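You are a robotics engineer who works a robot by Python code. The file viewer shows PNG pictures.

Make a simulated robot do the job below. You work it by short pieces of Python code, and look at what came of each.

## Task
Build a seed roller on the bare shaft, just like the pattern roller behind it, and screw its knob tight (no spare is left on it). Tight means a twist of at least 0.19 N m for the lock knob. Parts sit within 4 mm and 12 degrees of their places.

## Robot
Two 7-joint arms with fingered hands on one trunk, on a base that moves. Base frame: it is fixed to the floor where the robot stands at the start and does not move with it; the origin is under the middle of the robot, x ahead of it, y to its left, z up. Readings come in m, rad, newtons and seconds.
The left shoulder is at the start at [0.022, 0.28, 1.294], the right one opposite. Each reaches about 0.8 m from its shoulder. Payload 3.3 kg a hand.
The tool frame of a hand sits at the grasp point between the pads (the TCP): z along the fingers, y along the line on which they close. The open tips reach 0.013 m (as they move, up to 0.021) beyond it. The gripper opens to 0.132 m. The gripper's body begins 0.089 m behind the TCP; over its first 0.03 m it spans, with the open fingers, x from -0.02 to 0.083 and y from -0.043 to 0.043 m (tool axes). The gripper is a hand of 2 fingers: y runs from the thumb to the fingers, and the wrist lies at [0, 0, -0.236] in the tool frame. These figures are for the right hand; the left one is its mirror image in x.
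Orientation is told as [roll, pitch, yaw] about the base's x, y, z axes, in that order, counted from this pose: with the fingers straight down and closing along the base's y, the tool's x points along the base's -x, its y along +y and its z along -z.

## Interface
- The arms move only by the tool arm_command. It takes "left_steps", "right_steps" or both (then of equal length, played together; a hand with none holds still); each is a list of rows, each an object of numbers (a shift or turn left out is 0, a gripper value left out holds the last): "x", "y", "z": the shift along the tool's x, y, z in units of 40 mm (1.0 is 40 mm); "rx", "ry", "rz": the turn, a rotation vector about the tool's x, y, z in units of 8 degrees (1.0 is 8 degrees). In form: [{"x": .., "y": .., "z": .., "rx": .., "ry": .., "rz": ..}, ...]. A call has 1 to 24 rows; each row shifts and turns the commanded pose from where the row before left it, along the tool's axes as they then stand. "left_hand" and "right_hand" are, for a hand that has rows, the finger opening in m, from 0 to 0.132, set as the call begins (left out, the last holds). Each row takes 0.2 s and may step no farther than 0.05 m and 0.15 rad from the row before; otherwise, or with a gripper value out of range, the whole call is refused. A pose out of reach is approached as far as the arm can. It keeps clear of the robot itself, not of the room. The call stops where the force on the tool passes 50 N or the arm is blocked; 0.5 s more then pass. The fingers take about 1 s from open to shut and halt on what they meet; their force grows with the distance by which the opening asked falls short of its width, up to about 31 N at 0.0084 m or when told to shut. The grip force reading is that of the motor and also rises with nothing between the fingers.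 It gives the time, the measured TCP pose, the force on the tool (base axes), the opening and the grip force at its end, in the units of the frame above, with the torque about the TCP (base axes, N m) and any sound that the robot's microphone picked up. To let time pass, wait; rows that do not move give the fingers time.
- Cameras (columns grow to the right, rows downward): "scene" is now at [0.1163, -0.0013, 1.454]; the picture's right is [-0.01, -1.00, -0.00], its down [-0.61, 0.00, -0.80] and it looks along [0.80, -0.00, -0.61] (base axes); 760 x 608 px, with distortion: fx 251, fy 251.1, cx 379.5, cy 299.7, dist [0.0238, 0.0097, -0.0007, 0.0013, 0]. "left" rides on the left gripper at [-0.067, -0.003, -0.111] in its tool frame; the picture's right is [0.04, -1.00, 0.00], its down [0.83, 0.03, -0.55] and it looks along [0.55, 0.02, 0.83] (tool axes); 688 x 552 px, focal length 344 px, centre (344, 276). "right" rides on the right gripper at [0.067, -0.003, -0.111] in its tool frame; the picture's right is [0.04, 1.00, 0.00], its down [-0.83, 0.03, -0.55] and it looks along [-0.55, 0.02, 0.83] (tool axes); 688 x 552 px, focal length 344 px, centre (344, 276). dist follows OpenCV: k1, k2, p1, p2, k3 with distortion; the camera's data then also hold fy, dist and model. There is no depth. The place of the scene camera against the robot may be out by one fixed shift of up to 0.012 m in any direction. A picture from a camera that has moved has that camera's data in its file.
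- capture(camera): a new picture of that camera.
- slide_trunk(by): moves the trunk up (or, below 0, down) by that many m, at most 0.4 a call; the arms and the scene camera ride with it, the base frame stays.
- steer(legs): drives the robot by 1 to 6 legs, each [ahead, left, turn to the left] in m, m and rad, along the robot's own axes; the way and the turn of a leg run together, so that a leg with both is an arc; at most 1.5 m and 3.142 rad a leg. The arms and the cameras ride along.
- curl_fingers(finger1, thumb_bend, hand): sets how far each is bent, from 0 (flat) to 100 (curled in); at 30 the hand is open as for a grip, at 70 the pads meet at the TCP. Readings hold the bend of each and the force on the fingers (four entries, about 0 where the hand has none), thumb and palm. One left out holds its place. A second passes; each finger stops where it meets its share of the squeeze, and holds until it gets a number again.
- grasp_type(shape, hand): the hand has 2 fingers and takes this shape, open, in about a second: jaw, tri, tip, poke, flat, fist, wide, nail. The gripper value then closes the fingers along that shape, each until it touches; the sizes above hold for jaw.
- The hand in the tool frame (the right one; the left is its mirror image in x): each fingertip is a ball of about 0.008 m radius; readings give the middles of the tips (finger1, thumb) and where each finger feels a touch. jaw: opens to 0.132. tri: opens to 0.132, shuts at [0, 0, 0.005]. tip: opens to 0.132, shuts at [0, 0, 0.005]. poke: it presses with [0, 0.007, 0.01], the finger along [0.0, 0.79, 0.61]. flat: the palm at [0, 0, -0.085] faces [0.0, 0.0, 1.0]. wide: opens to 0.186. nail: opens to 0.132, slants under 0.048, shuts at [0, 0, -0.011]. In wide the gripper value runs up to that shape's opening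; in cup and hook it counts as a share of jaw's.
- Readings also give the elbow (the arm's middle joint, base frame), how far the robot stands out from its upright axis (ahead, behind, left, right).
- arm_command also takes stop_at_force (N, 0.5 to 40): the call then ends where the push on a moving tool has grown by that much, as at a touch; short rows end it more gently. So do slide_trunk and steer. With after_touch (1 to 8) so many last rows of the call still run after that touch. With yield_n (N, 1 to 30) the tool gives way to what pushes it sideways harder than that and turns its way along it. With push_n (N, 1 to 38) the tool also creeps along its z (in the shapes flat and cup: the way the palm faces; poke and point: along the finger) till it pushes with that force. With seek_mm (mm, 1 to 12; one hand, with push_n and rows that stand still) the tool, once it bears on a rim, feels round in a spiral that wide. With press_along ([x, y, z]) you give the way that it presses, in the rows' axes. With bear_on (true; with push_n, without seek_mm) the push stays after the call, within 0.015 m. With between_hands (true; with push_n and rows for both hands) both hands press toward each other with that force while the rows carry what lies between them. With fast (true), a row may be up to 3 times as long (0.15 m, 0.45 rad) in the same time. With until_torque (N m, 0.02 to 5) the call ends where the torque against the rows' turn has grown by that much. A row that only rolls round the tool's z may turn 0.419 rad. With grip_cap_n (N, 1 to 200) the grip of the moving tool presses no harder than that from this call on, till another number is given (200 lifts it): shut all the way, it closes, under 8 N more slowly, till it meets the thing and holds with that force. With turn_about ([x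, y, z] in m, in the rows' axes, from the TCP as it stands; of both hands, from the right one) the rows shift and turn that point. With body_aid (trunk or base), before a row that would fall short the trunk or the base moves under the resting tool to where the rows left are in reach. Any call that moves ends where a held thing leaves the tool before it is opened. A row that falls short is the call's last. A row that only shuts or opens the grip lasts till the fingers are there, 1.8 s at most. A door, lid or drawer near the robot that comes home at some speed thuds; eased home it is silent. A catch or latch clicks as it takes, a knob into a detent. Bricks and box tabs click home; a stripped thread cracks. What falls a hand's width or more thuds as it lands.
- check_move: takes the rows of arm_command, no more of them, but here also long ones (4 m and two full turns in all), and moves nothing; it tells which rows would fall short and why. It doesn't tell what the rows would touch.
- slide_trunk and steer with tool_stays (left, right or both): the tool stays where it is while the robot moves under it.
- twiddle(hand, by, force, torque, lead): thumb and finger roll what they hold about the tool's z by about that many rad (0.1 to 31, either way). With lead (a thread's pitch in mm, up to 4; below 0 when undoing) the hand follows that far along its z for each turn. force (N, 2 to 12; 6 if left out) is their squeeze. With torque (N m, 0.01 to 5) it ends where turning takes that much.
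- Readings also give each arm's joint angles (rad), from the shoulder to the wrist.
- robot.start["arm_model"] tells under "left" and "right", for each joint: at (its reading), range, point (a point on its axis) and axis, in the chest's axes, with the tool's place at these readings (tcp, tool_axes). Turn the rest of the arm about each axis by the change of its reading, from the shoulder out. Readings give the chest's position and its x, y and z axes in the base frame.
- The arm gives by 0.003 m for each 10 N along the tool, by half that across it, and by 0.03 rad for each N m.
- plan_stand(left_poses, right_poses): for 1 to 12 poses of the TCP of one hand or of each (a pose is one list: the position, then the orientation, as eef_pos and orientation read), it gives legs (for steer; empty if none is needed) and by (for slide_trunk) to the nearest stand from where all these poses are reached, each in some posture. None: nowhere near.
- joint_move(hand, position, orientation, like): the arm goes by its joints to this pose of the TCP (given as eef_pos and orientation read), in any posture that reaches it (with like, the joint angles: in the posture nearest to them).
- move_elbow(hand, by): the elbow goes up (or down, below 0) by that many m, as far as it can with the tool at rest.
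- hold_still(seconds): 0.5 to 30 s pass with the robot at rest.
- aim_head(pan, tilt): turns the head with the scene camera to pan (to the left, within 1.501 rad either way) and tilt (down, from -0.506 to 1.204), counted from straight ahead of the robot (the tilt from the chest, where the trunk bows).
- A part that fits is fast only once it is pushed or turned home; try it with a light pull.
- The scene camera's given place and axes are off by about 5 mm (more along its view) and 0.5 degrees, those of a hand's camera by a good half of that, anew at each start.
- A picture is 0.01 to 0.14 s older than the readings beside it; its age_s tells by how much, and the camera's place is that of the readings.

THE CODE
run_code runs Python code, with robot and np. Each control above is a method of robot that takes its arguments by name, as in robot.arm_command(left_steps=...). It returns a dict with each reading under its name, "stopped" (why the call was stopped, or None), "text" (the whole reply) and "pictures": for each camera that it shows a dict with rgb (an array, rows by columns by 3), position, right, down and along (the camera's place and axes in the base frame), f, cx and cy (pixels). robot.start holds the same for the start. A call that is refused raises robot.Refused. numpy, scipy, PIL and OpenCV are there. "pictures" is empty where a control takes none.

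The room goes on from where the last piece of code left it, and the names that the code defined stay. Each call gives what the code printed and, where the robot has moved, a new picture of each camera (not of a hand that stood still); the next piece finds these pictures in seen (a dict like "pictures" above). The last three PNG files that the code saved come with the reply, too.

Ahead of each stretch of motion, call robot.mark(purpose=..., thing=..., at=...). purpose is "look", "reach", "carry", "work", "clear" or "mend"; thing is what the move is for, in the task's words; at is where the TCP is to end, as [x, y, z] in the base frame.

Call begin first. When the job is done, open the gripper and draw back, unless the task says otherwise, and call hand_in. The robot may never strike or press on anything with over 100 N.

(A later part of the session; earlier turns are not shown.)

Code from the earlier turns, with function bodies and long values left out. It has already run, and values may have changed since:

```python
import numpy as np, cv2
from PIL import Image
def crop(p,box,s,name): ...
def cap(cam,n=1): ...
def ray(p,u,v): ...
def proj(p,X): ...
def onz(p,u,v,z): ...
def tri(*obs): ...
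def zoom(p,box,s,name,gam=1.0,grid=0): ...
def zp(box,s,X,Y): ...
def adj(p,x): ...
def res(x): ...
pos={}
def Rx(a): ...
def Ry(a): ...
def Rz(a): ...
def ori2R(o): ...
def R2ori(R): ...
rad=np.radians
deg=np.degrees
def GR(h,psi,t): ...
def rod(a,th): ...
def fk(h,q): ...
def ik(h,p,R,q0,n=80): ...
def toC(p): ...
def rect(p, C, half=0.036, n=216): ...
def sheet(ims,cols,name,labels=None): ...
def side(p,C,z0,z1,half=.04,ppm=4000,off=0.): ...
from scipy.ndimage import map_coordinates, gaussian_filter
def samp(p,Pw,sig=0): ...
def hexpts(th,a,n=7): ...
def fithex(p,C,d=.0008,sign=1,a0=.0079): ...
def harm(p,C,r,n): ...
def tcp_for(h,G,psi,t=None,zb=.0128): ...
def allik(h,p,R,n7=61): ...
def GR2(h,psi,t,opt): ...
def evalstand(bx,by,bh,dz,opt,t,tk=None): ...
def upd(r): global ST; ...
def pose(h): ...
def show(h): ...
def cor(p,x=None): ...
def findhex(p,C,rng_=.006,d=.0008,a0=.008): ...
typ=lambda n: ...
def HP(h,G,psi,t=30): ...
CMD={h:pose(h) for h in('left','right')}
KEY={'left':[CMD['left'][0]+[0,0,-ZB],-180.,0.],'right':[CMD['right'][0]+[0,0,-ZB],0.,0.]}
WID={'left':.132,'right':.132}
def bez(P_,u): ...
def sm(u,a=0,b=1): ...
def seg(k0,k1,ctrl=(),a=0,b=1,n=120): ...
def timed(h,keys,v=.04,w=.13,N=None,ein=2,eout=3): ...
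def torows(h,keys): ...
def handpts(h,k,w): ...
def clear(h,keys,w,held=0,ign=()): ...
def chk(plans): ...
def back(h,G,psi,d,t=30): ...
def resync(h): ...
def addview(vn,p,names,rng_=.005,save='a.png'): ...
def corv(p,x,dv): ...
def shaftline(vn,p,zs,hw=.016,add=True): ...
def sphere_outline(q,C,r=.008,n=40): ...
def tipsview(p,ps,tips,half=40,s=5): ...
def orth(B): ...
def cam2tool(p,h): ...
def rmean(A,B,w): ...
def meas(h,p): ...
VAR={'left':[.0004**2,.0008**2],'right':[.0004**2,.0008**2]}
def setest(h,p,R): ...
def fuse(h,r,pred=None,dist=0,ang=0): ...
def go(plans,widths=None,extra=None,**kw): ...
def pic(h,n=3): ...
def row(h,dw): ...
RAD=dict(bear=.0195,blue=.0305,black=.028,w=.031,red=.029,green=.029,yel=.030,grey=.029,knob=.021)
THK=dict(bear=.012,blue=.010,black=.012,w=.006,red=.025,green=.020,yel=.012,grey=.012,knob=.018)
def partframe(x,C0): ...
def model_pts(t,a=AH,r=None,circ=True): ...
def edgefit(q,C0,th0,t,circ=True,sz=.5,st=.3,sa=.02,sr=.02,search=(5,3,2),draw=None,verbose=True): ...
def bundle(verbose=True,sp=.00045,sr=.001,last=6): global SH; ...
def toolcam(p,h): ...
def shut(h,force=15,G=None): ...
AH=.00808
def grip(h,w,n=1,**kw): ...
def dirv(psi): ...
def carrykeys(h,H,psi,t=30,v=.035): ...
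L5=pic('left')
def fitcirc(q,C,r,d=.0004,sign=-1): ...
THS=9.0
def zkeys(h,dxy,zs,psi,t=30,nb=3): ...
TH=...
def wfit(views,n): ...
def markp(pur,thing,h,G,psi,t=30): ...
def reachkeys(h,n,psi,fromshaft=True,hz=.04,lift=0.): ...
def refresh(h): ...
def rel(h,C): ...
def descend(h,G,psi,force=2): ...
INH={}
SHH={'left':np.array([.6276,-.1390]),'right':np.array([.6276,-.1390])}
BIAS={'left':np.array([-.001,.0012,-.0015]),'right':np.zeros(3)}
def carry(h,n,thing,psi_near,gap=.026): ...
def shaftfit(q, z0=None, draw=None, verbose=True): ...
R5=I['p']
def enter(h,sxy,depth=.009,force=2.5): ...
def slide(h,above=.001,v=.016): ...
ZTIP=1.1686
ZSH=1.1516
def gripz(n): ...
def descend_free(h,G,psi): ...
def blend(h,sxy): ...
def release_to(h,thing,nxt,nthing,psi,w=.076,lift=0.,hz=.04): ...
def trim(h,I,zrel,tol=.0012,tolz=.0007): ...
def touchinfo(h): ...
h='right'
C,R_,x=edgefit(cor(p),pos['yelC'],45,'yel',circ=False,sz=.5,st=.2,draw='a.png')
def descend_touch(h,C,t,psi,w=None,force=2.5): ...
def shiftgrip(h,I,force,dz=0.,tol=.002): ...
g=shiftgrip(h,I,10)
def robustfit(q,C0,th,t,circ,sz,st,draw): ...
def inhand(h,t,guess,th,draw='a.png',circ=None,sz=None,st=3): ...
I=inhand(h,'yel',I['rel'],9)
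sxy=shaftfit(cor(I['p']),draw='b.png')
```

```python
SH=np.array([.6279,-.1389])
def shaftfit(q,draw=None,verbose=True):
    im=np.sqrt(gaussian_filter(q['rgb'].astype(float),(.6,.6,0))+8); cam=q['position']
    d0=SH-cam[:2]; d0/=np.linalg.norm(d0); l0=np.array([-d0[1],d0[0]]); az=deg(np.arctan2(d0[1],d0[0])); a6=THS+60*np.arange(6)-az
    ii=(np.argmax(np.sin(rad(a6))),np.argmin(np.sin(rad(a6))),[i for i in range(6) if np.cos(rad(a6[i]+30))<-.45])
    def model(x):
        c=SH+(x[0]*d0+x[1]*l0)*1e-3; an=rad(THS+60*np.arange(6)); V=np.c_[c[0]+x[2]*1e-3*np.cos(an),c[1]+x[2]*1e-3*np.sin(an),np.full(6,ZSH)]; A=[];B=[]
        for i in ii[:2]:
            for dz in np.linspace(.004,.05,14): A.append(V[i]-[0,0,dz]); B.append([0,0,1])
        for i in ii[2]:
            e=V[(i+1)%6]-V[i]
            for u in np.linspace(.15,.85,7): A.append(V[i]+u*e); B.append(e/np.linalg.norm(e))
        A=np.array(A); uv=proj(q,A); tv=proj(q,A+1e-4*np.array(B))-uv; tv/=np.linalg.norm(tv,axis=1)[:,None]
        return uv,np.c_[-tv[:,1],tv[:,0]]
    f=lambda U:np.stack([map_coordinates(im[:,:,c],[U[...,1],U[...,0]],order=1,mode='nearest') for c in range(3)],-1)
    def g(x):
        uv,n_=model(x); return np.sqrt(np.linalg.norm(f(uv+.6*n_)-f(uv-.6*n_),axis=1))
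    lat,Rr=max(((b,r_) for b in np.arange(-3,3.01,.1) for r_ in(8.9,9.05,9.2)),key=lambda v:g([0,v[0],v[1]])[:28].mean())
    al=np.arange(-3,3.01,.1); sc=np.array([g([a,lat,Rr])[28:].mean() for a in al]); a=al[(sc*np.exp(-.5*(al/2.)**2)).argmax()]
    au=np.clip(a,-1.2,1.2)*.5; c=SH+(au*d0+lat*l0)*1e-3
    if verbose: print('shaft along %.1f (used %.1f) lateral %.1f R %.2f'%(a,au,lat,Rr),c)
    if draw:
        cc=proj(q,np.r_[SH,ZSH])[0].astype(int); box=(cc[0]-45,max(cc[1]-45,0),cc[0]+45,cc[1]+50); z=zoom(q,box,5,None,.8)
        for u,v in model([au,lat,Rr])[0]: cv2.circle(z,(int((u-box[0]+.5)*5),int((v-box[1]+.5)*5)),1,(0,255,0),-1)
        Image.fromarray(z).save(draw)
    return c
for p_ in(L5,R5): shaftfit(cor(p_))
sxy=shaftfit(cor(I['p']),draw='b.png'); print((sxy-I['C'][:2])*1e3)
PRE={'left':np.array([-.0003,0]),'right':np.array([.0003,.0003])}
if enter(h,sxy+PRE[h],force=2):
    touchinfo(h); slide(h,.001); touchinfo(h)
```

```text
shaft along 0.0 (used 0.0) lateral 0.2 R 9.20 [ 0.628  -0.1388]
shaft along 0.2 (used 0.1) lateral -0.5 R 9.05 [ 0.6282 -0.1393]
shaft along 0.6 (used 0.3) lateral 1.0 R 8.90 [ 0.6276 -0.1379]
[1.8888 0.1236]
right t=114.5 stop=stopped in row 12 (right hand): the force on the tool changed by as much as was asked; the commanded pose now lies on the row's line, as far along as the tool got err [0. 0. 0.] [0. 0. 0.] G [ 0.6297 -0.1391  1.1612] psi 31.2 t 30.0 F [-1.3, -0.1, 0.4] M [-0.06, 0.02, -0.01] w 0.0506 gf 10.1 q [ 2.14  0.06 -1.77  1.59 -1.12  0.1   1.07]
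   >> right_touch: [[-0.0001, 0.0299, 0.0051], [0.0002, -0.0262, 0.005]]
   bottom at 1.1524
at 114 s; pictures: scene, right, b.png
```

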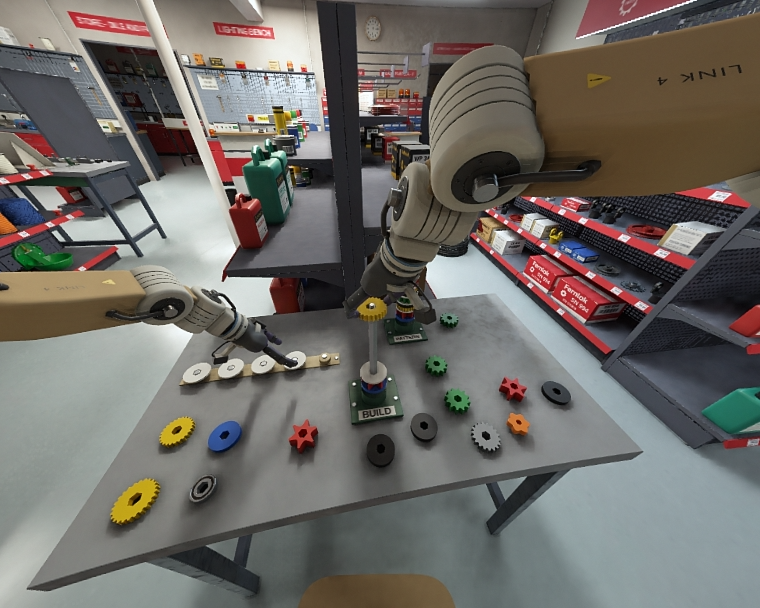

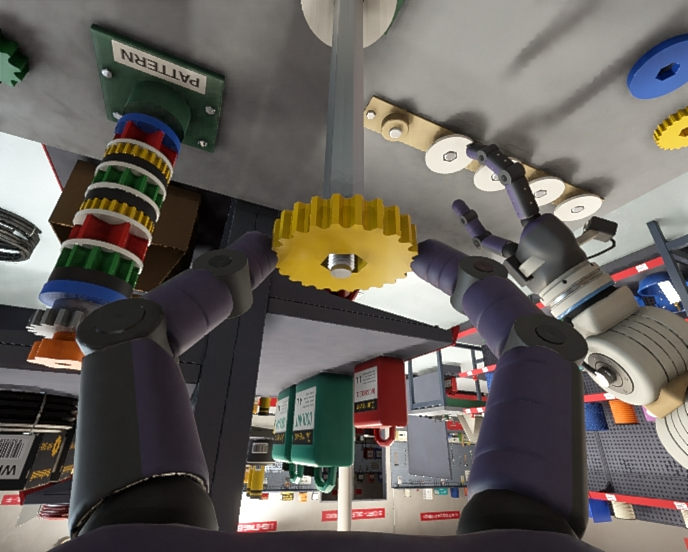

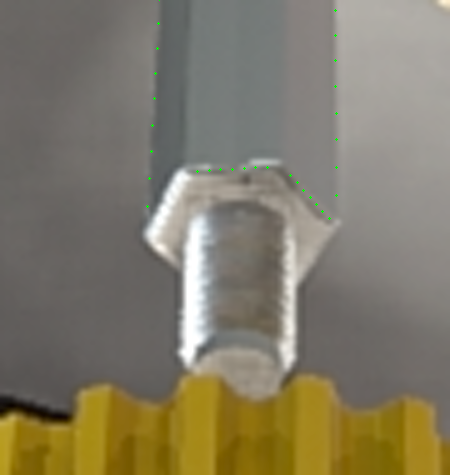

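```python
def tipoff(h,draw='a.png'):
    I=INH[h]; p=pic(h); q=cor(p); t=I['t']
    C=KEY[h][0]+Rz(rad(KEY[h][1]))@I['rel']; zt=C[2]-THK[t]-.0008+(ZTIP-ZSH)
    g=gaussian_filter(np.sqrt(q['rgb'].astype(float)+8),(.6,.6,0)); an=np.linspace(0,2*np.pi,36,endpoint=False); N=np.c_[np.cos(an),np.sin(an),0*an]
    def sc(c):
        a=proj(q,c+.0037*N); b=proj(q,c+.0044*N); f=lambda U:np.stack([map_coordinates(g[:,:,i],[U[:,1],U[:,0]],order=1) for i in range(3)],1)
        return np.sqrt(np.linalg.norm(f(a)-f(b),axis=1)).mean()
    c=max((np.r_[C[:2]+np.array([a,b])*1e-3,zt] for a in np.arange(-3.5,3.6,.2) for b in np.arange(-3.5,3.6,.2)),key=sc)
    cc=proj(q,C)[0].astype(int); box=(cc[0]-45,cc[1]-35,cc[0]+45,cc[1]+50); z=zoom(q,box,9,None,.8)
    Pp,_=hexpts(rad(I['dth']+KEY[h][1]),AH)
    for P_,col in((c+.004*N,(0,255,0)),(C+Pp,(255,0,255)),(np.r_[C[:2],zt]+.004*N,(255,0,0))):
        for u,v in proj(q,P_): cv2.circle(z,(int((u-box[0]+.5)*9),int((v-box[1]+.5)*9)),1,col,-1)
    Image.fromarray(z).save(draw); d=c-C; print('tip minus bore (along,left)',(Rz(rad(KEY[h][1])).T@d*1e3).round(1),'tip',c); return d[:2]
d=tipoff(h)
```

```text
tip minus bore (along,left) [-0.2 -0.9  4.2] tip [ 0.6288 -0.1371  1.1686]
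at 114 s; pictures: a.png
```

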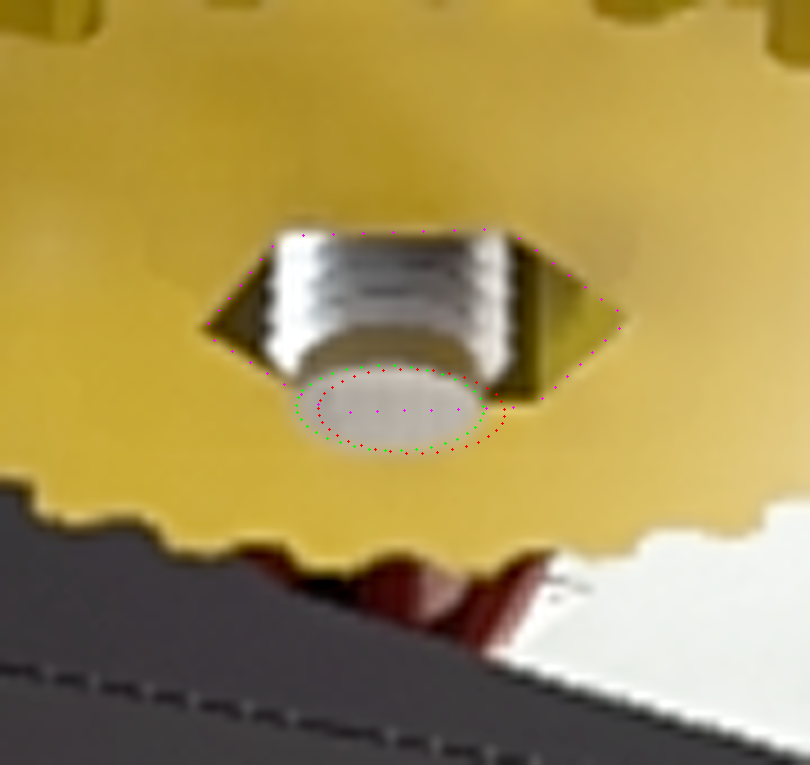

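```python
def reenter(h,d,gain=1.3,force=2.5,depth=.009):
    G0=KEY[h][0].copy(); zs=[G0[2]+.0007,G0[2]+.0007]+[G0[2]-.0012*i for i in range(1,int(depth/.0012)+2)]
    r=go({h:zkeys(h,np.array(d)*gain,zs,KEY[h][1],KEY[h][2],2)},stop_at_force=force); return r['stopped'] is None
if reenter(h,d):
    touchinfo(h); slide(h,.001); touchinfo(h)
```

```text
right t=116.7 stop=None err [ 0.4 -0.3  0.5] [-0.04 -0.03 -0.04] G [ 0.6303 -0.1404  1.1519] psi 31.2 t 30.0 F [-1.9, -1.1, 0.1] M [-0.04, -0.02, 0.01] w 0.0506 gf 9.9 q [ 2.12  0.07 -1.78  1.6  -1.11  0.08  1.07]
   >> right_touch: [[0.0001, 0.0306, 0.0048], [0.0002, -0.0264, 0.0049]]
   ball [-0.5 35.2  0.1] touch [-0.4 30.6  0.5]
   ball [ -0.4 -32.1   0.3] touch [ -0.5 -26.4   0.4]
right t=119.9 stop=None err [-1.4 -1.   1. ] [-0.06 -0.05 -0.04] G [ 0.6291 -0.1413  0.9887] psi 31.1 t 30.0 F [-1.7, -1.4, 0.7] M [-0.02, -0.01, -0.02] w 0.0506 gf 10.5 q [ 1.76  0.04 -1.95  1.62 -0.92 -0.29  1.01]
   >> right_touch: [[0.0002, 0.0301, 0.0046], [0.0001, -0.027, 0.0061]]
   ball [-0.5 35.2  0.1] touch [-0.6 30.1  0.6]
   ball [ -0.4 -32.1   0.3] touch [  0.2 -27.   -0.5]
at 120 s; pictures: scene, right
```

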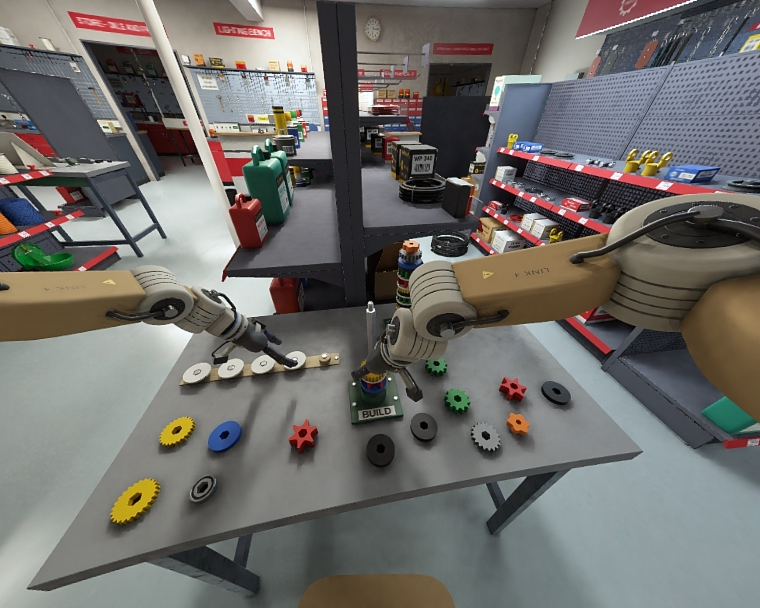

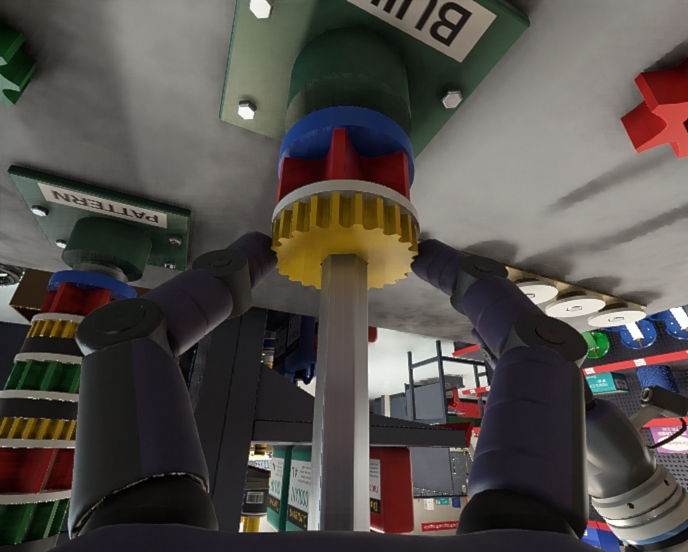

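```python
def carrykeys(h,H,psi,t=30,v=.035):
    G=KEY[h][0]; up=np.array([0,0,1.])
    k=seg(KEY[h],[H+up*.008,psi,t],[G+up*.15,np.r_[G[:2]*.6+(H-dirv(psi)*.08)[:2]*.4,H[2]+.03],H-dirv(psi)*.03+up*.055,H+up*.03],.1,.85)
    k+=[[H+up*z,psi,t] for z in np.linspace(.007,0,8)]
    return timed(h,k,v=v,ein=3,eout=5)
release_to('right','yellow wheel','blackA','black disc',68,w=.072)
p=pic(h)
C,R_,x=edgefit(cor(p),pos['blackA'],45,'black',sz=.5,st=.2,sr=1,search=(9,5,3,2),draw='a.png'); print(rel(h,C))
```

```text
right t=121.0 None err [0.2 0.4 0. ] w 0.0729 gf 0.0 F [0.2, -0.8, -0.1] tips [[0.0, 0.0446, 0.005], [-0.0004, -0.0445, 0.0055]] [0.0, 0.0, 0.0, 0.0, 0.1, 0.0]
11 {'stack': 0.011} stack 0.99
right t=124.2 stop=None err [ 1.5 -0.1  2.2] [-0.11 -0.03 -0.14] G [ 0.5005 -0.1647  0.9311] psi 67.9 t 29.9 F [-0.4, 0.8, -0.6] M [0.0, 0.0, 0.0] w 0.0725 gf 0.1 q [ 1.6   0.32 -2.01  2.02 -0.67 -0.39  0.33]
black C [ 0.5015 -0.1545  0.8924] d [-2.24 -1.04  0.22] tilt [0.2 0.1] th 44.2 a 8.08 r 28.80 med|e| 0.17 n 125
[ 0.0098  0.003  -0.0386]
at 124 s; pictures: scene, right, a.png
```

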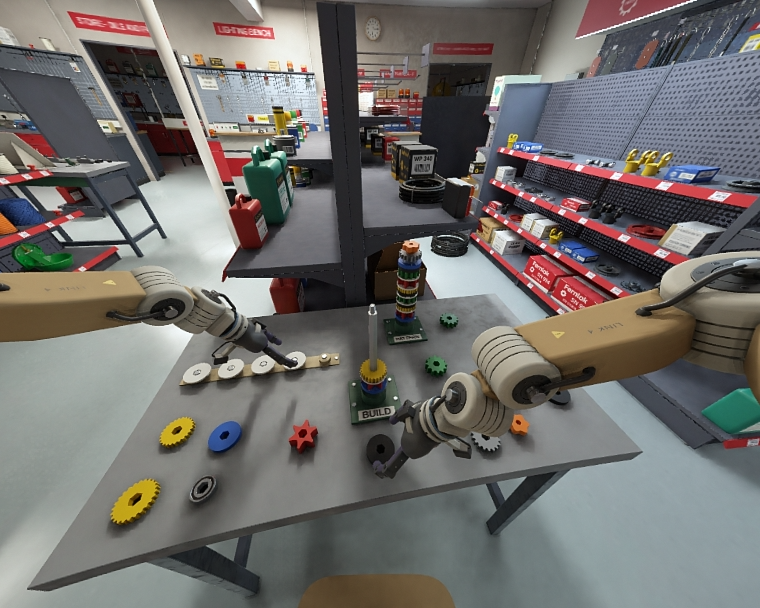

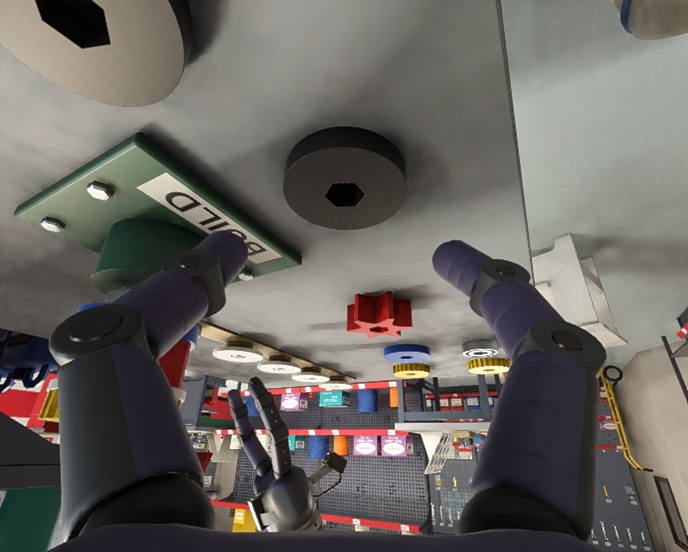

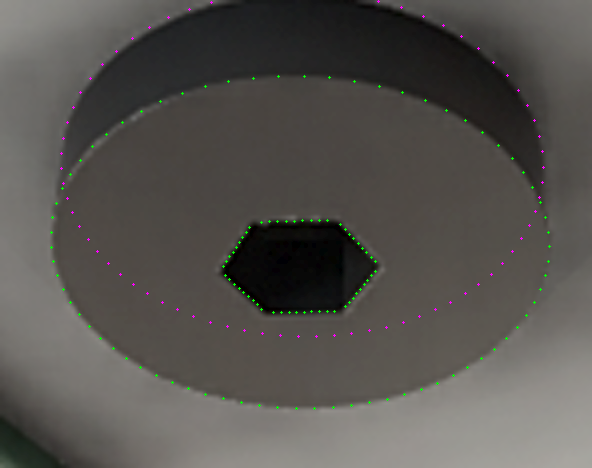

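```python
RAD['black']=.0288
def pick_flat(h,C,t,psi,th,force=10,fwd=-.001):
    descend_touch(h,C+dirv(psi)*fwd,t,psi)
    I=inhand(h,t,[0,0,THK[t]-.0095],th,st=.3)
    if np.abs(I['rel'][:2]).max()>.006: raise RuntimeError('off')
    g=shiftgrip(h,I,force)
    return inhand(h,t,g,th)
I=pick_flat(h,C,'black',68,44.2)
```

```text
right t=127.0 stop=stopped in row 9 (right hand): the force on the tool changed by as much as was asked; the commanded pose now lies on the row's line, as far along as the tool got err [0. 0. 0.] [0. 0. 0.] G [ 0.5006 -0.1534  0.8896] psi 68.0 t 29.8 F [0.3, 0.2, 1.6] M [0.04, 0.05, 0.01] w 0.0724 gf 0.1 q [ 1.48  0.28 -2.05  1.91 -0.59 -0.42  0.22]
   >> right_touch: [[0.0045, 0.0461, 0.0139], -]
black C [ 0.5014 -0.1535  0.8919] d [ 0.11  0.25 -0.15] tilt [0. 0.] th 43.9 a 8.08 r 28.80 med|e| 0.17 n 125
   in hand [ 0.2 -0.8  2.3] tilt roll,pitch [ 0.1 -0. ]
right t=128.3 None err [ 0.2 -0.4 -0. ] w 0.0533 gf 10.0 F [-1.5, -0.7, 0.9] tips [[-0.0002, 0.0368, 0.0053], [0.0003, -0.0325, 0.0051]] [6.7, 0.0, 0.1, 0.0, 5.3, 0.0]
   ball [ 0.1 36.8  0.3] touch [ 0.3 32.5 -1.5]
   ball [ -0.5 -32.5   0.2] touch [  0.1 -27.2   0.4]
black C [ 0.4974 -0.1521  0.8921] d [-0.07 -0.22  0.13] tilt [-0.1  0.1] th 44.9 a 8.08 r 28.80 med|e| 0.16 n 121
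   in hand [0.1 3.5 2.5] tilt roll,pitch [0.1 0.2]
at 128 s; pictures: scene, right, a.png
```

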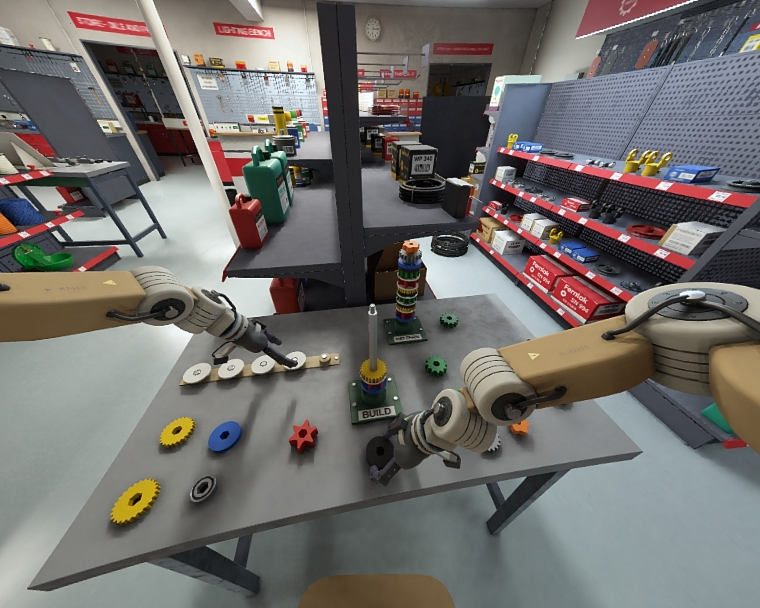

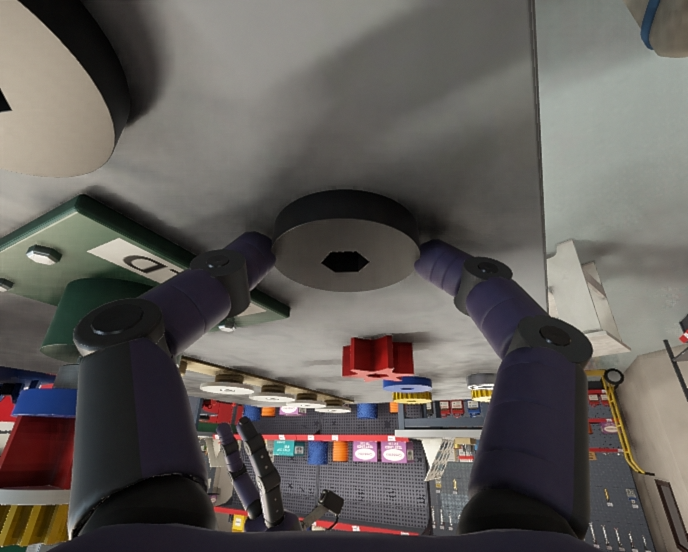

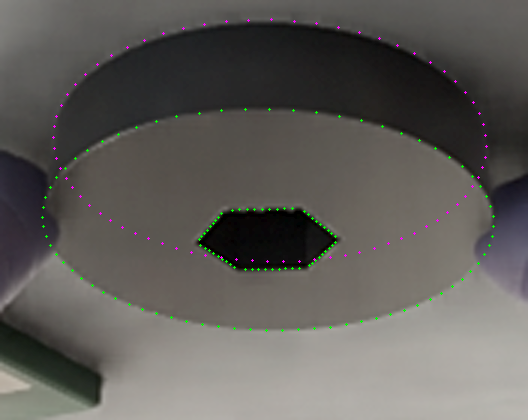

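```python
SHH['right']=SH.copy(); SHH['left']=SH.copy(); BIAS['left']=np.zeros(3)
def carry_meas(h,n,thing,psi_near,gap=.02):
    global I,sxy
    I=INH[h]; carry(h,n,thing,psi_near,gap); touchinfo(h)
    I=inhand(h,I['t'],I['rel'],THS)
    sxy=shaftfit(cor(I['p']),draw='b.png'); print('shaft-bore',((sxy-I['C'][:2])*1e3).round(1))
carry_meas(h,'blackA','black disc',33)
```

```text
17 psi 32.1 {'shaft': 0.015}
right t=132.2 stop=None err [-1.3 -0.3  2. ] [-0.03 -0.07  0.15] G [ 0.6284 -0.1423  1.2001] psi 32.2 t 30.0 F [-0.2, 0.1, -0.7] M [0.01, -0.03, 0.0] w 0.0515 gf 10.4 q [ 2.21  0.08 -1.73  1.54 -1.16  0.19  1.02]
   >> right_touch: [[0.0003, 0.0308, 0.0046], [-0.0001, -0.0268, 0.0049]]
   ball [ 0.1 36.8  0.2] touch [-0.7 30.8  0.6]
   ball [ -0.5 -32.5   0.2] touch [ -0.2 -26.8   0.6]
black C [ 0.627  -0.1392  1.2024] d [ 0.16  0.11 -0.11] tilt [-0.2 -0.1] th 9.6 a 8.09 r 28.80 med|e| 0.12 n 121
   in hand [0.5 3.4 2.4] tilt roll,pitch [-0.3  0.1]
shaft along -0.4 (used -0.2) lateral 0.9 R 8.90 [ 0.6272 -0.1383]
shaft-bore [0.3 0.9]
at 132 s; pictures: scene, right, a.png, b.png
```

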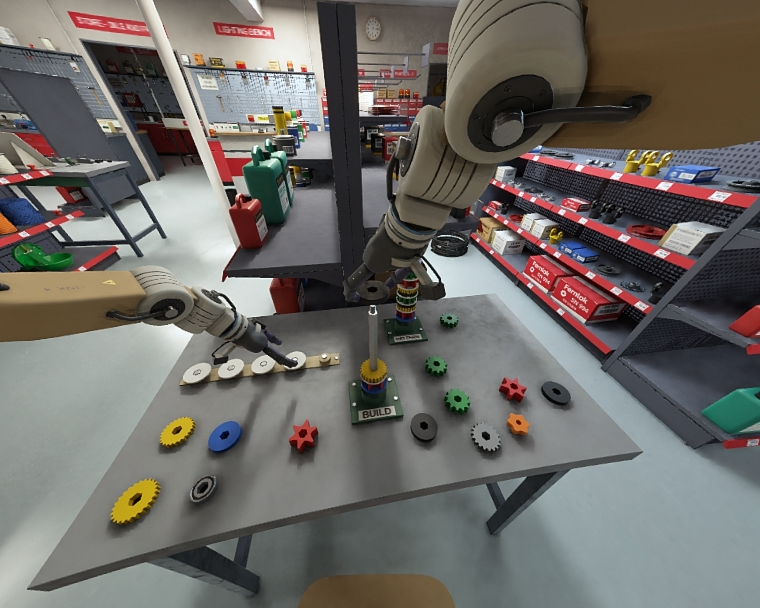

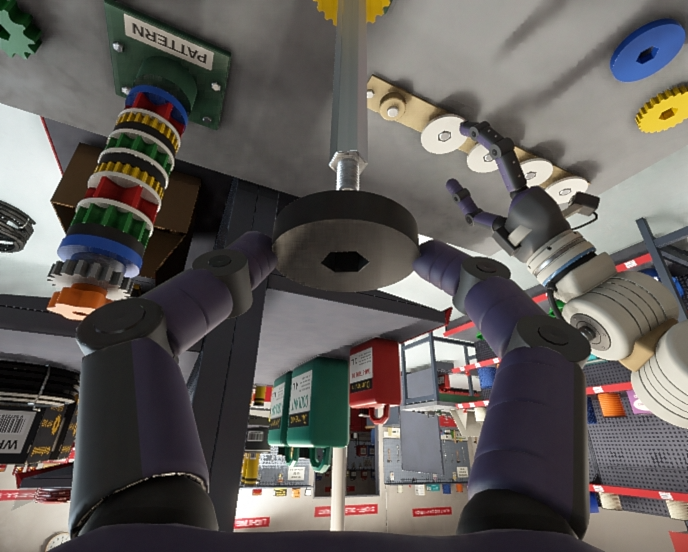

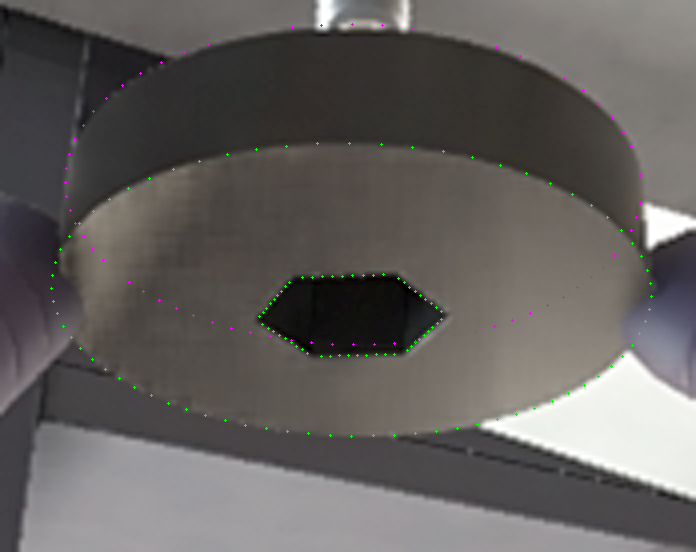

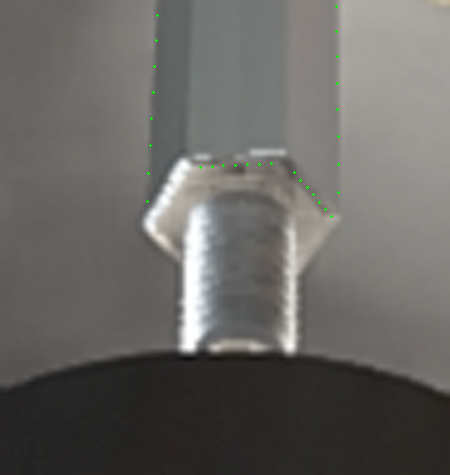

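```python
PRE['right']=np.array([-.0007,-.0008])
def insert(h,force=2,above=.001):
    ok=enter(h,sxy+PRE[h],force=force,depth=min(.009,THK[INH[h]['t']]+.002))
    if not ok:
        touchinfo(h); d=tipoff(h); return False
    slide(h,above); touchinfo(h); return True
print(insert(h))
```

```text
right t=136.3 stop=None err [ 1.1 -1.3 -0.9] [0.39 0.03 0.13] G [ 0.6286 -0.1429  1.1517] psi 31.7 t 30.2 F [-0.7, 0.2, 0.1] M [0.02, -0.04, -0.03] w 0.0514 gf 9.3 q [ 2.12  0.09 -1.78  1.63 -1.09  0.07  1.07]
   >> right_touch: [[-0.0001, 0.0305, 0.0045], [0.0007, -0.0275, 0.005]]
   bottom at 1.1420
right t=139.3 stop=None err [-0.4 -0.6 -0.5] [-0.21  0.24  0.07] G [ 0.6282 -0.1434  1.0002] psi 31.8 t 30.0 F [0.8, 1.3, 0.7] M [0.02, 0.01, 0.04] w 0.0516 gf 9.7 q [ 1.78  0.06 -1.94  1.64 -0.93 -0.27  1.02]
   >> right_touch: [[-0.0003, 0.031, 0.0048], [-0.0006, -0.0264, 0.0051]]
   ball [ 0.1 36.8  0.2] touch [-0.1 31.   0.7]
   ball [ -0.4 -31.2   0.7] touch [  0.3 -26.4   0.7]
True
at 139 s; pictures: scene, right
```

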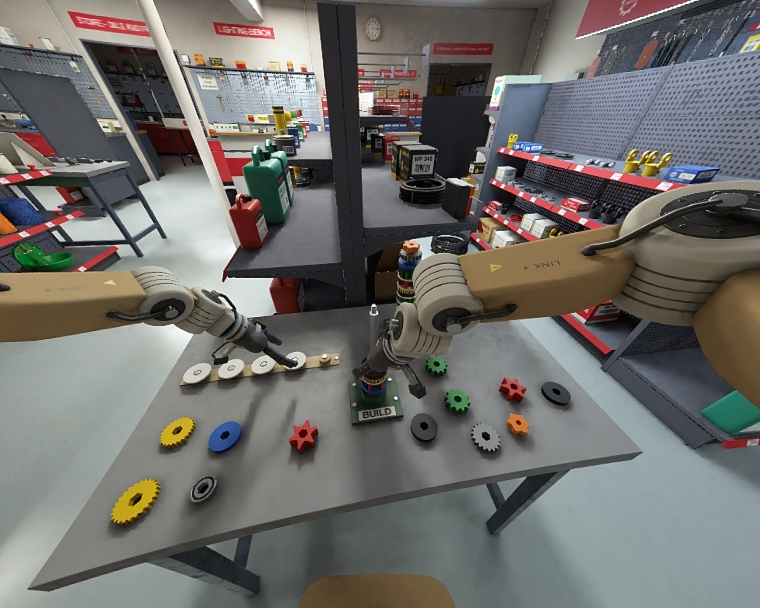

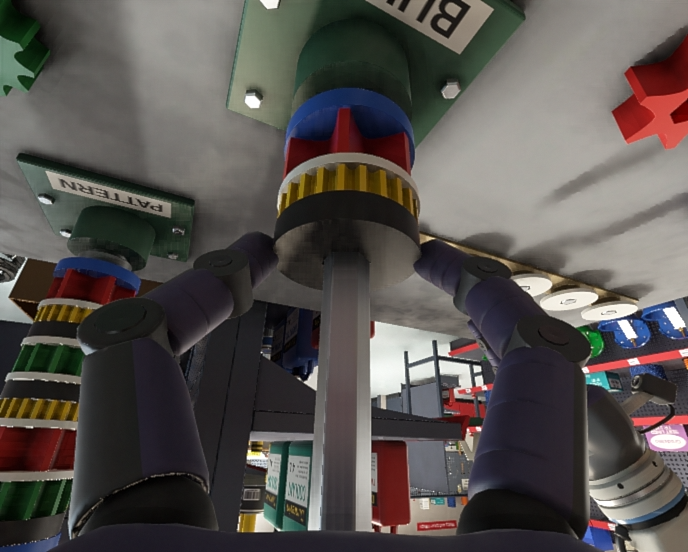

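```python
release_to('right','black disc','greenA','green wheel',28,w=.074)
def measure(h,n,draw='a.png'):
    refresh(h); t=typ(n); p=pic(h); circ=t in('w','blue','black','bear')
    C,R_,x=robustfit(cor(p),pos[n],TH[n],t,circ,.7 if circ else .4,.3,draw); print('   rel',(rel(h,C)*1e3).round(1)); return C,x[5]
def pick_white(h,n):
    C,th=measure(h,n); psi=KEY[h][1]
    markp('reach','white disc',h,C-[0,0,.0028],psi)
    descend_free(h,C-[0,0,.0028],psi)
    I=inhand(h,'w',[0,0,.003],th,sz=1.5,st=.3)
    if np.abs(I['rel'][:2]).max()>.006: raise RuntimeError('off')
    dz=I['rel'][2]-.003
    g=shiftgrip(h,I,9,dz=dz if abs(dz)>.0009 else 0,tol=.0025)
    return inhand(h,'w',g,th)
h='left'; I=pick_white(h,'w2')
```

```text
right t=140.4 None err [ 0.3 -1.5 -2.1] w 0.075 gf 0.1 F [0.3, -0.3, 0.1] tips [[-0.0003, 0.0457, 0.0046], [-0.0002, -0.0464, 0.0055]] [0.1, 0.0, 0.0, 0.0, 0.0, 0.0]
11 {'stack': 0.009} stack 1.002
right t=143.6 stop=None err [-0.1  2.2  0.6] [ 0.03 -0.15 -0.1 ] G [ 0.5979 -0.3408  0.9329] psi 27.9 t 30.1 F [-0.5, 0.0, 0.2] M [-0.01, 0.0, -0.02] w 0.0755 gf 0.0 q [ 1.66  0.71 -2.08  2.04 -0.71 -0.5   0.65]
w C [0.7261 0.0786 0.9009] d [-0.14  0.17  0.19] tilt [0.  0.1] th 50.6 a 8.10 r 30.03 med|e| 0.13 n 124
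   rel [ 11.7  -1.5 -38.4]
left t=145.2 stop=None err [1.4 0.7 0.6] [ 0.05 -0.23 -0.1 ] G [0.727  0.0791 0.8985] psi -49.9 t 30.1 F [-0.2, 0.1, -0.5] M [0.0, 0.02, -0.05] w 0.0766 gf 0.1 q [ 1.55  0.5  -2.16  1.13 -0.46  0.26 -0.03]
w C [0.7259 0.0787 0.9008] d [ 0.75 -0.91 -0.69] tilt [-0.  0.] th 50.9 a 8.10 r 30.02 med|e| 0.14 n 125
   in hand [-0.3 -1.   2.3] tilt roll,pitch [-0. -0.]
left t=146.8 None err [0.4 0.3 0.2] w 0.0541 gf 9.1 F [0.0, -0.5, -0.7] tips [[-0.0001, 0.0345, 0.0046], [-0.001, -0.0349, 0.0051]] [7.8, 0.0, 0.0, 0.0, 7.8, 0.0]
   ball [ -0.5 -34.5   0.6] touch [ -0.1 -30.6   0.6]
   ball [-1.1 34.9 -0. ] touch [-0.1 28.8  0.9]
w C [0.7271 0.0795 0.901 ] d [-0.15  0.19  0.14] tilt [0.2 0.3] th 50.2 a 8.11 r 30.02 med|e| 0.16 n 119
   in hand [-0.3  0.1  2.5] tilt roll,pitch [-0.1  0.4]
at 147 s; pictures: scene, right, left, a.png
```

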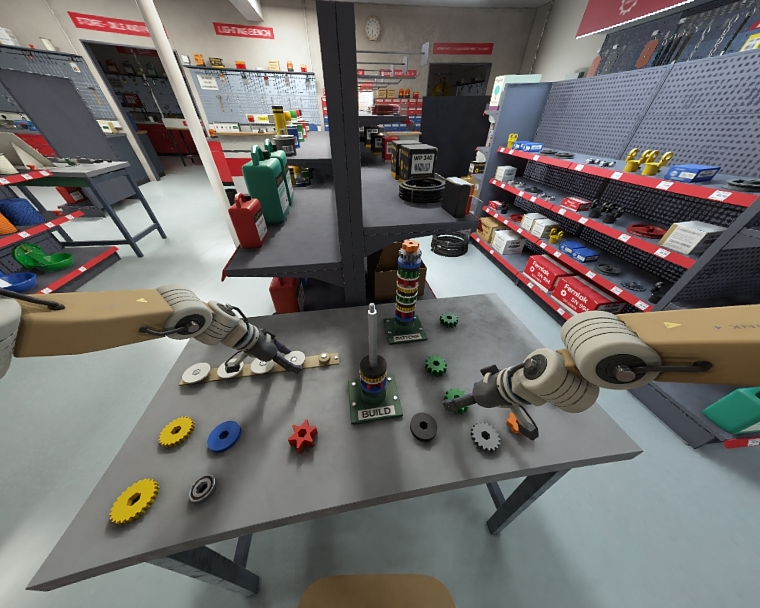

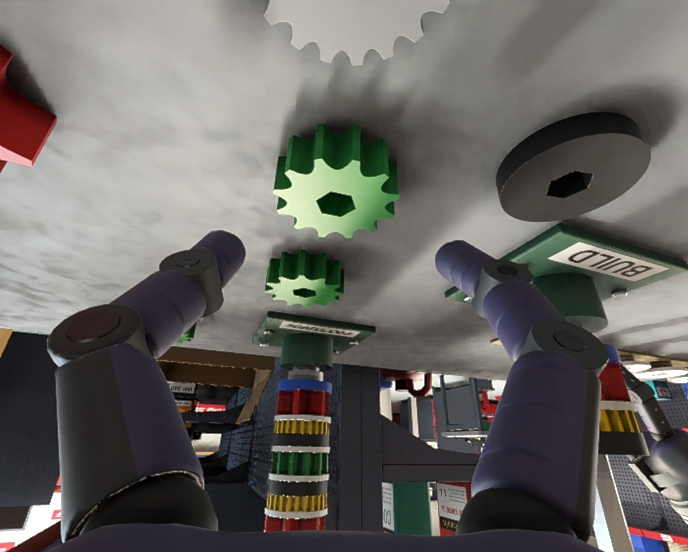

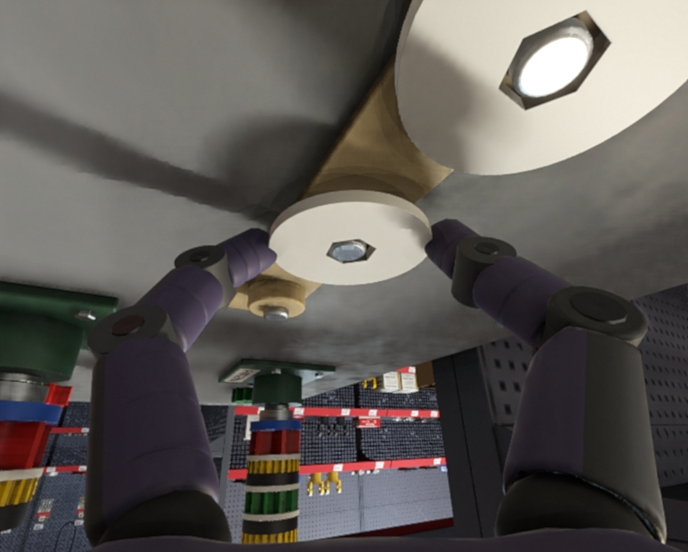

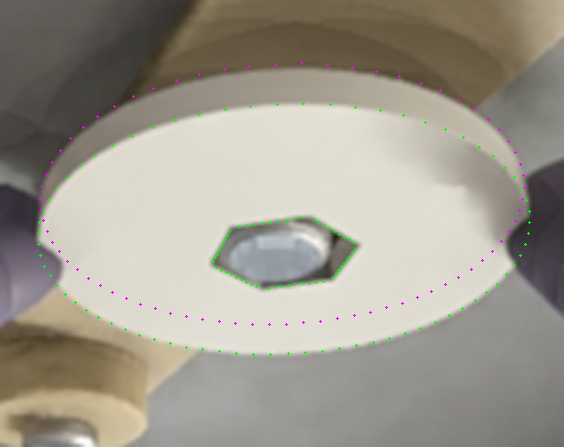

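```python
def steady(h,old):
    I=INH[h]; return np.abs(I['rel']-old).max()<.0015 and np.abs(I['tilt']).max()<3 and np.linalg.norm(sxy-I['C'][:2])<.005
def place(h,n,thing,psi_near):
    old=INH[h]['rel'].copy(); carry_meas(h,n,thing,psi_near)
    if not steady(h,old): print('NOT STEADY'); return False
    return insert(h)
print(place('left','w2','white disc',-33))
```

```text
18 psi -31.0 {'shaft': 0.009}
left t=151.3 stop=None err [ 0.2  0.6 -1.4] [-0.16  0.29 -0.07] G [ 0.6283 -0.1386  1.1898] psi -31.1 t 29.8 F [1.3, 0.4, -0.3] M [0.01, 0.0, 0.01] w 0.0539 gf 8.9 q [ 2.22  0.09 -1.78  1.58 -1.1   0.2   1.06]
   >> left_touch: [[-0.0003, 0.0304, 0.0053], [0.0002, -0.0288, 0.0046]]
   ball [ -0.5 -34.5   0.9] touch [ -0.4 -30.4   0.2]
   ball [-1.1 34.9 -0.3] touch [-0.3 28.8  0.7]
w C [ 0.6286 -0.1385  1.1922] d [-0.04  0.02  0.03] tilt [-0.2  0.9] th 7.7 a 8.10 r 30.03 med|e| 0.22 n 117
   in hand [0.2 0.3 2.5] tilt roll,pitch [-0.6  0.7]
shaft along -0.6 (used -0.3) lateral 0.1 R 9.20 [ 0.6277 -0.1387]
shaft-bore [-0.9 -0.2]
left t=154.8 stop=None err [ 1.  -1.3  1.2] [ 0.15 -0.09 -0.22] G [ 0.6277 -0.1395  1.1473] psi -30.0 t 29.8 F [0.4, -0.3, -0.1] M [0.03, 0.0, 0.0] w 0.0539 gf 9.1 q [ 2.14  0.07 -1.81  1.64 -1.08  0.08  1.12]
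   >> left_touch: [[0.0002, 0.0298, 0.0045], [-0.0004, -0.0294, 0.0049]]
   bottom at 1.1448
left t=157.6 stop=None err [ 0.2 -0.3 -0.7] [ 0.29 -0.    0.08] G [ 0.6278 -0.1397  1.005 ] psi -29.9 t 29.7 F [0.7, 0.2, 0.5] M [-0.01, 0.0, -0.01] w 0.0539 gf 9.0 q [ 1.83  0.04 -1.96  1.65 -0.93 -0.25  1.08]
   >> left_touch: [[-0.0002, 0.0305, 0.0041], [-0.0002, -0.0289, 0.005]]
   ball [ -0.5 -34.5   0.6] touch [ -0.9 -30.5   1. ]
   ball [-1.1 34.9 -0. ] touch [-0.4 28.9  0.4]
True
at 158 s; pictures: scene, left, a.png, b.png
```

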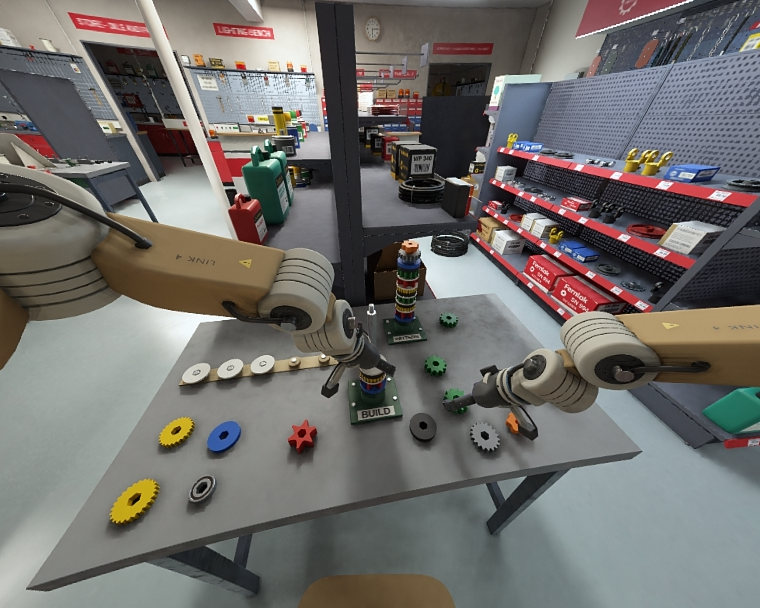

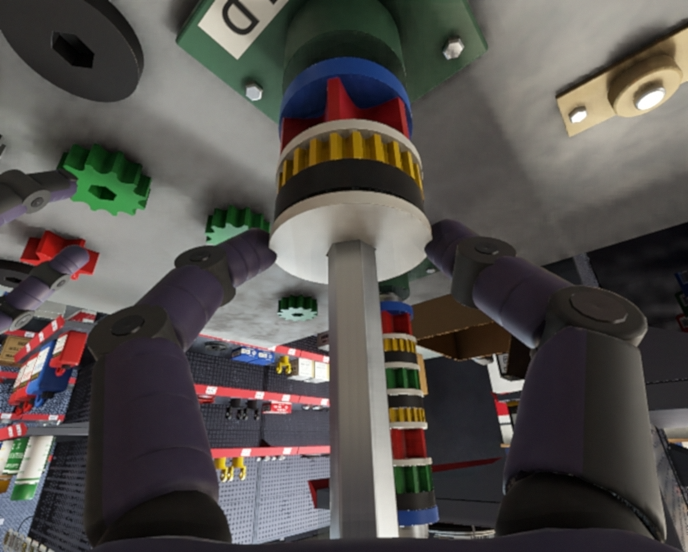

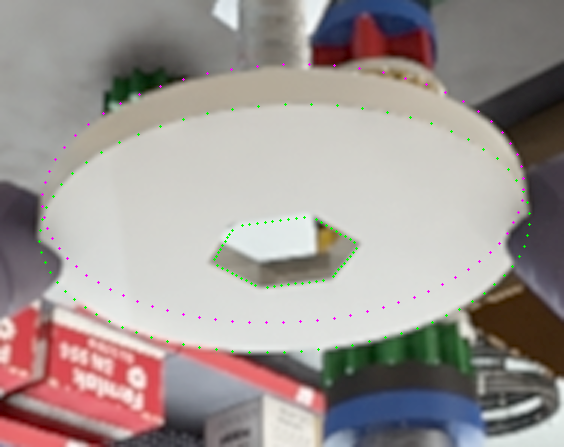

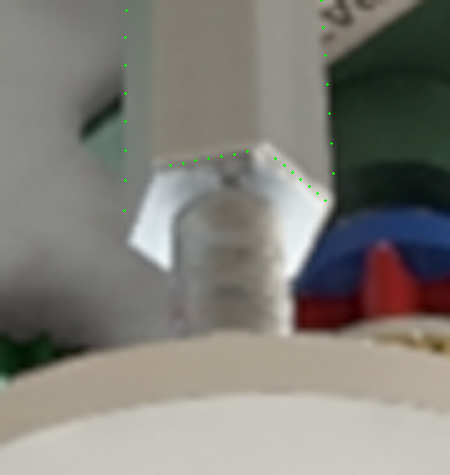

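```python
def carrykeys(h,H,psi,t=30,v=.035):
    G=KEY[h][0]; up=np.array([0,0,1.])
    k=seg(KEY[h],[H+up*.008,psi,t],[G+up*.17,np.r_[G[:2]*.75+(H-dirv(psi)*.08)[:2]*.25,H[2]+.04],H-dirv(psi)*.04+up*.065,H+up*.03],.1,.85)
    k+=[[H+up*z,psi,t] for z in np.linspace(.007,0,8)]
    return timed(h,k,v=v,ein=3,eout=5)
release_to('left','white disc','w3','white disc',-40)
def pick_tall(h,n,thing,psi_of,zrel=.009,force=12):
    C,th=measure(h,n); t=typ(n); psi=psi_of(C,th)
    markp('reach',thing,h,C-[0,0,zrel],psi)
    descend_free(h,C-[0,0,zrel],psi)
    I=inhand(h,t,[0,0,zrel],th,st=.3)
    if np.abs(I['rel'][:2]).max()>.006: raise RuntimeError('off')
    g=shiftgrip(h,I,force)
    return inhand(h,t,g,th)
h='right'
def psi_green(C,th): 
    return (th+15-90-KEY[h][1]+15)%30-15+KEY[h][1]
I=pick_tall(h,'greenA','green wheel',psi_green,.008)
```

```text
left t=158.6 None err [ 0.  -0.1  0.3] w 0.0764 gf 0.1 F [0.1, -0.8, 0.2] tips [[-0.0007, 0.0456, 0.0055], [-0.0003, -0.0465, 0.0062]] [0.1, 0.0, 0.0, 0.0, 0.0, 0.0]
14 {'stack': 0.012} stack 1.007
left t=162.5 stop=None err [-2.3 -0.1 -0.2] [-0.01  0.2   0.38] G [0.7036 0.1653 0.9377] psi -39.6 t 29.9 F [-0.2, -0.3, 0.3] M [0.01, 0.0, 0.0] w 0.0764 gf 0.0 q [ 1.69  0.77 -2.18  1.4  -0.53  0.17  0.04]
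green C [ 0.6074 -0.3375  0.9003] d [ 0.05  0.03 -0.05] tilt [-0.1  0.2] th 42.9 a 8.08 r 29.00 med|e| 0.08 n 54
   rel [ 10.   -1.  -33.4]
right t=164.0 stop=None err [-1.4 -1.  -0.1] [-0.03  0.01  0.02] G [ 0.6066 -0.338   0.8922] psi 27.9 t 30.0 F [0.3, 0.9, 0.3] M [0.01, 0.0, 0.0] w 0.0755 gf 0.2 q [ 1.53  0.67 -2.09  1.91 -0.6  -0.52  0.53]
green C [ 0.6075 -0.3374  0.9001] d [ 0.21  0.11 -0.12] tilt [-0.3  0.2] th 43.1 a 8.08 r 29.00 med|e| 0.09 n 54
   in hand [1.1 0.2 7.9] tilt roll,pitch [-0.1  0.3]
right t=165.9 None err [-0.2  0.1 -0. ] w 0.0445 gf 12.3 F [-0.1, -0.1, 0.2] tips [[0.0006, 0.0305, 0.0056], [-0.0001, -0.029, 0.0037]] [11.0, 0.0, 0.1, 0.0, 11.1, 0.0]
   ball [-0.5 30.5 -0.4] touch [-0.8 27.2  1.8]
   ball [ -0.8 -29.    1.6] touch [ -1.6 -26.9   4.3]
green C [ 0.6038 -0.3359  0.9006] d [-0.89 -0.5   0.51] tilt [-0.5 -1.4] th 42.4 a 8.09 r 29.00 med|e| 0.08 n 54
   in hand [-1.4  3.1  8.4] tilt roll,pitch [-1.1 -1. ]
at 166 s; pictures: scene, right, left, a.png
```

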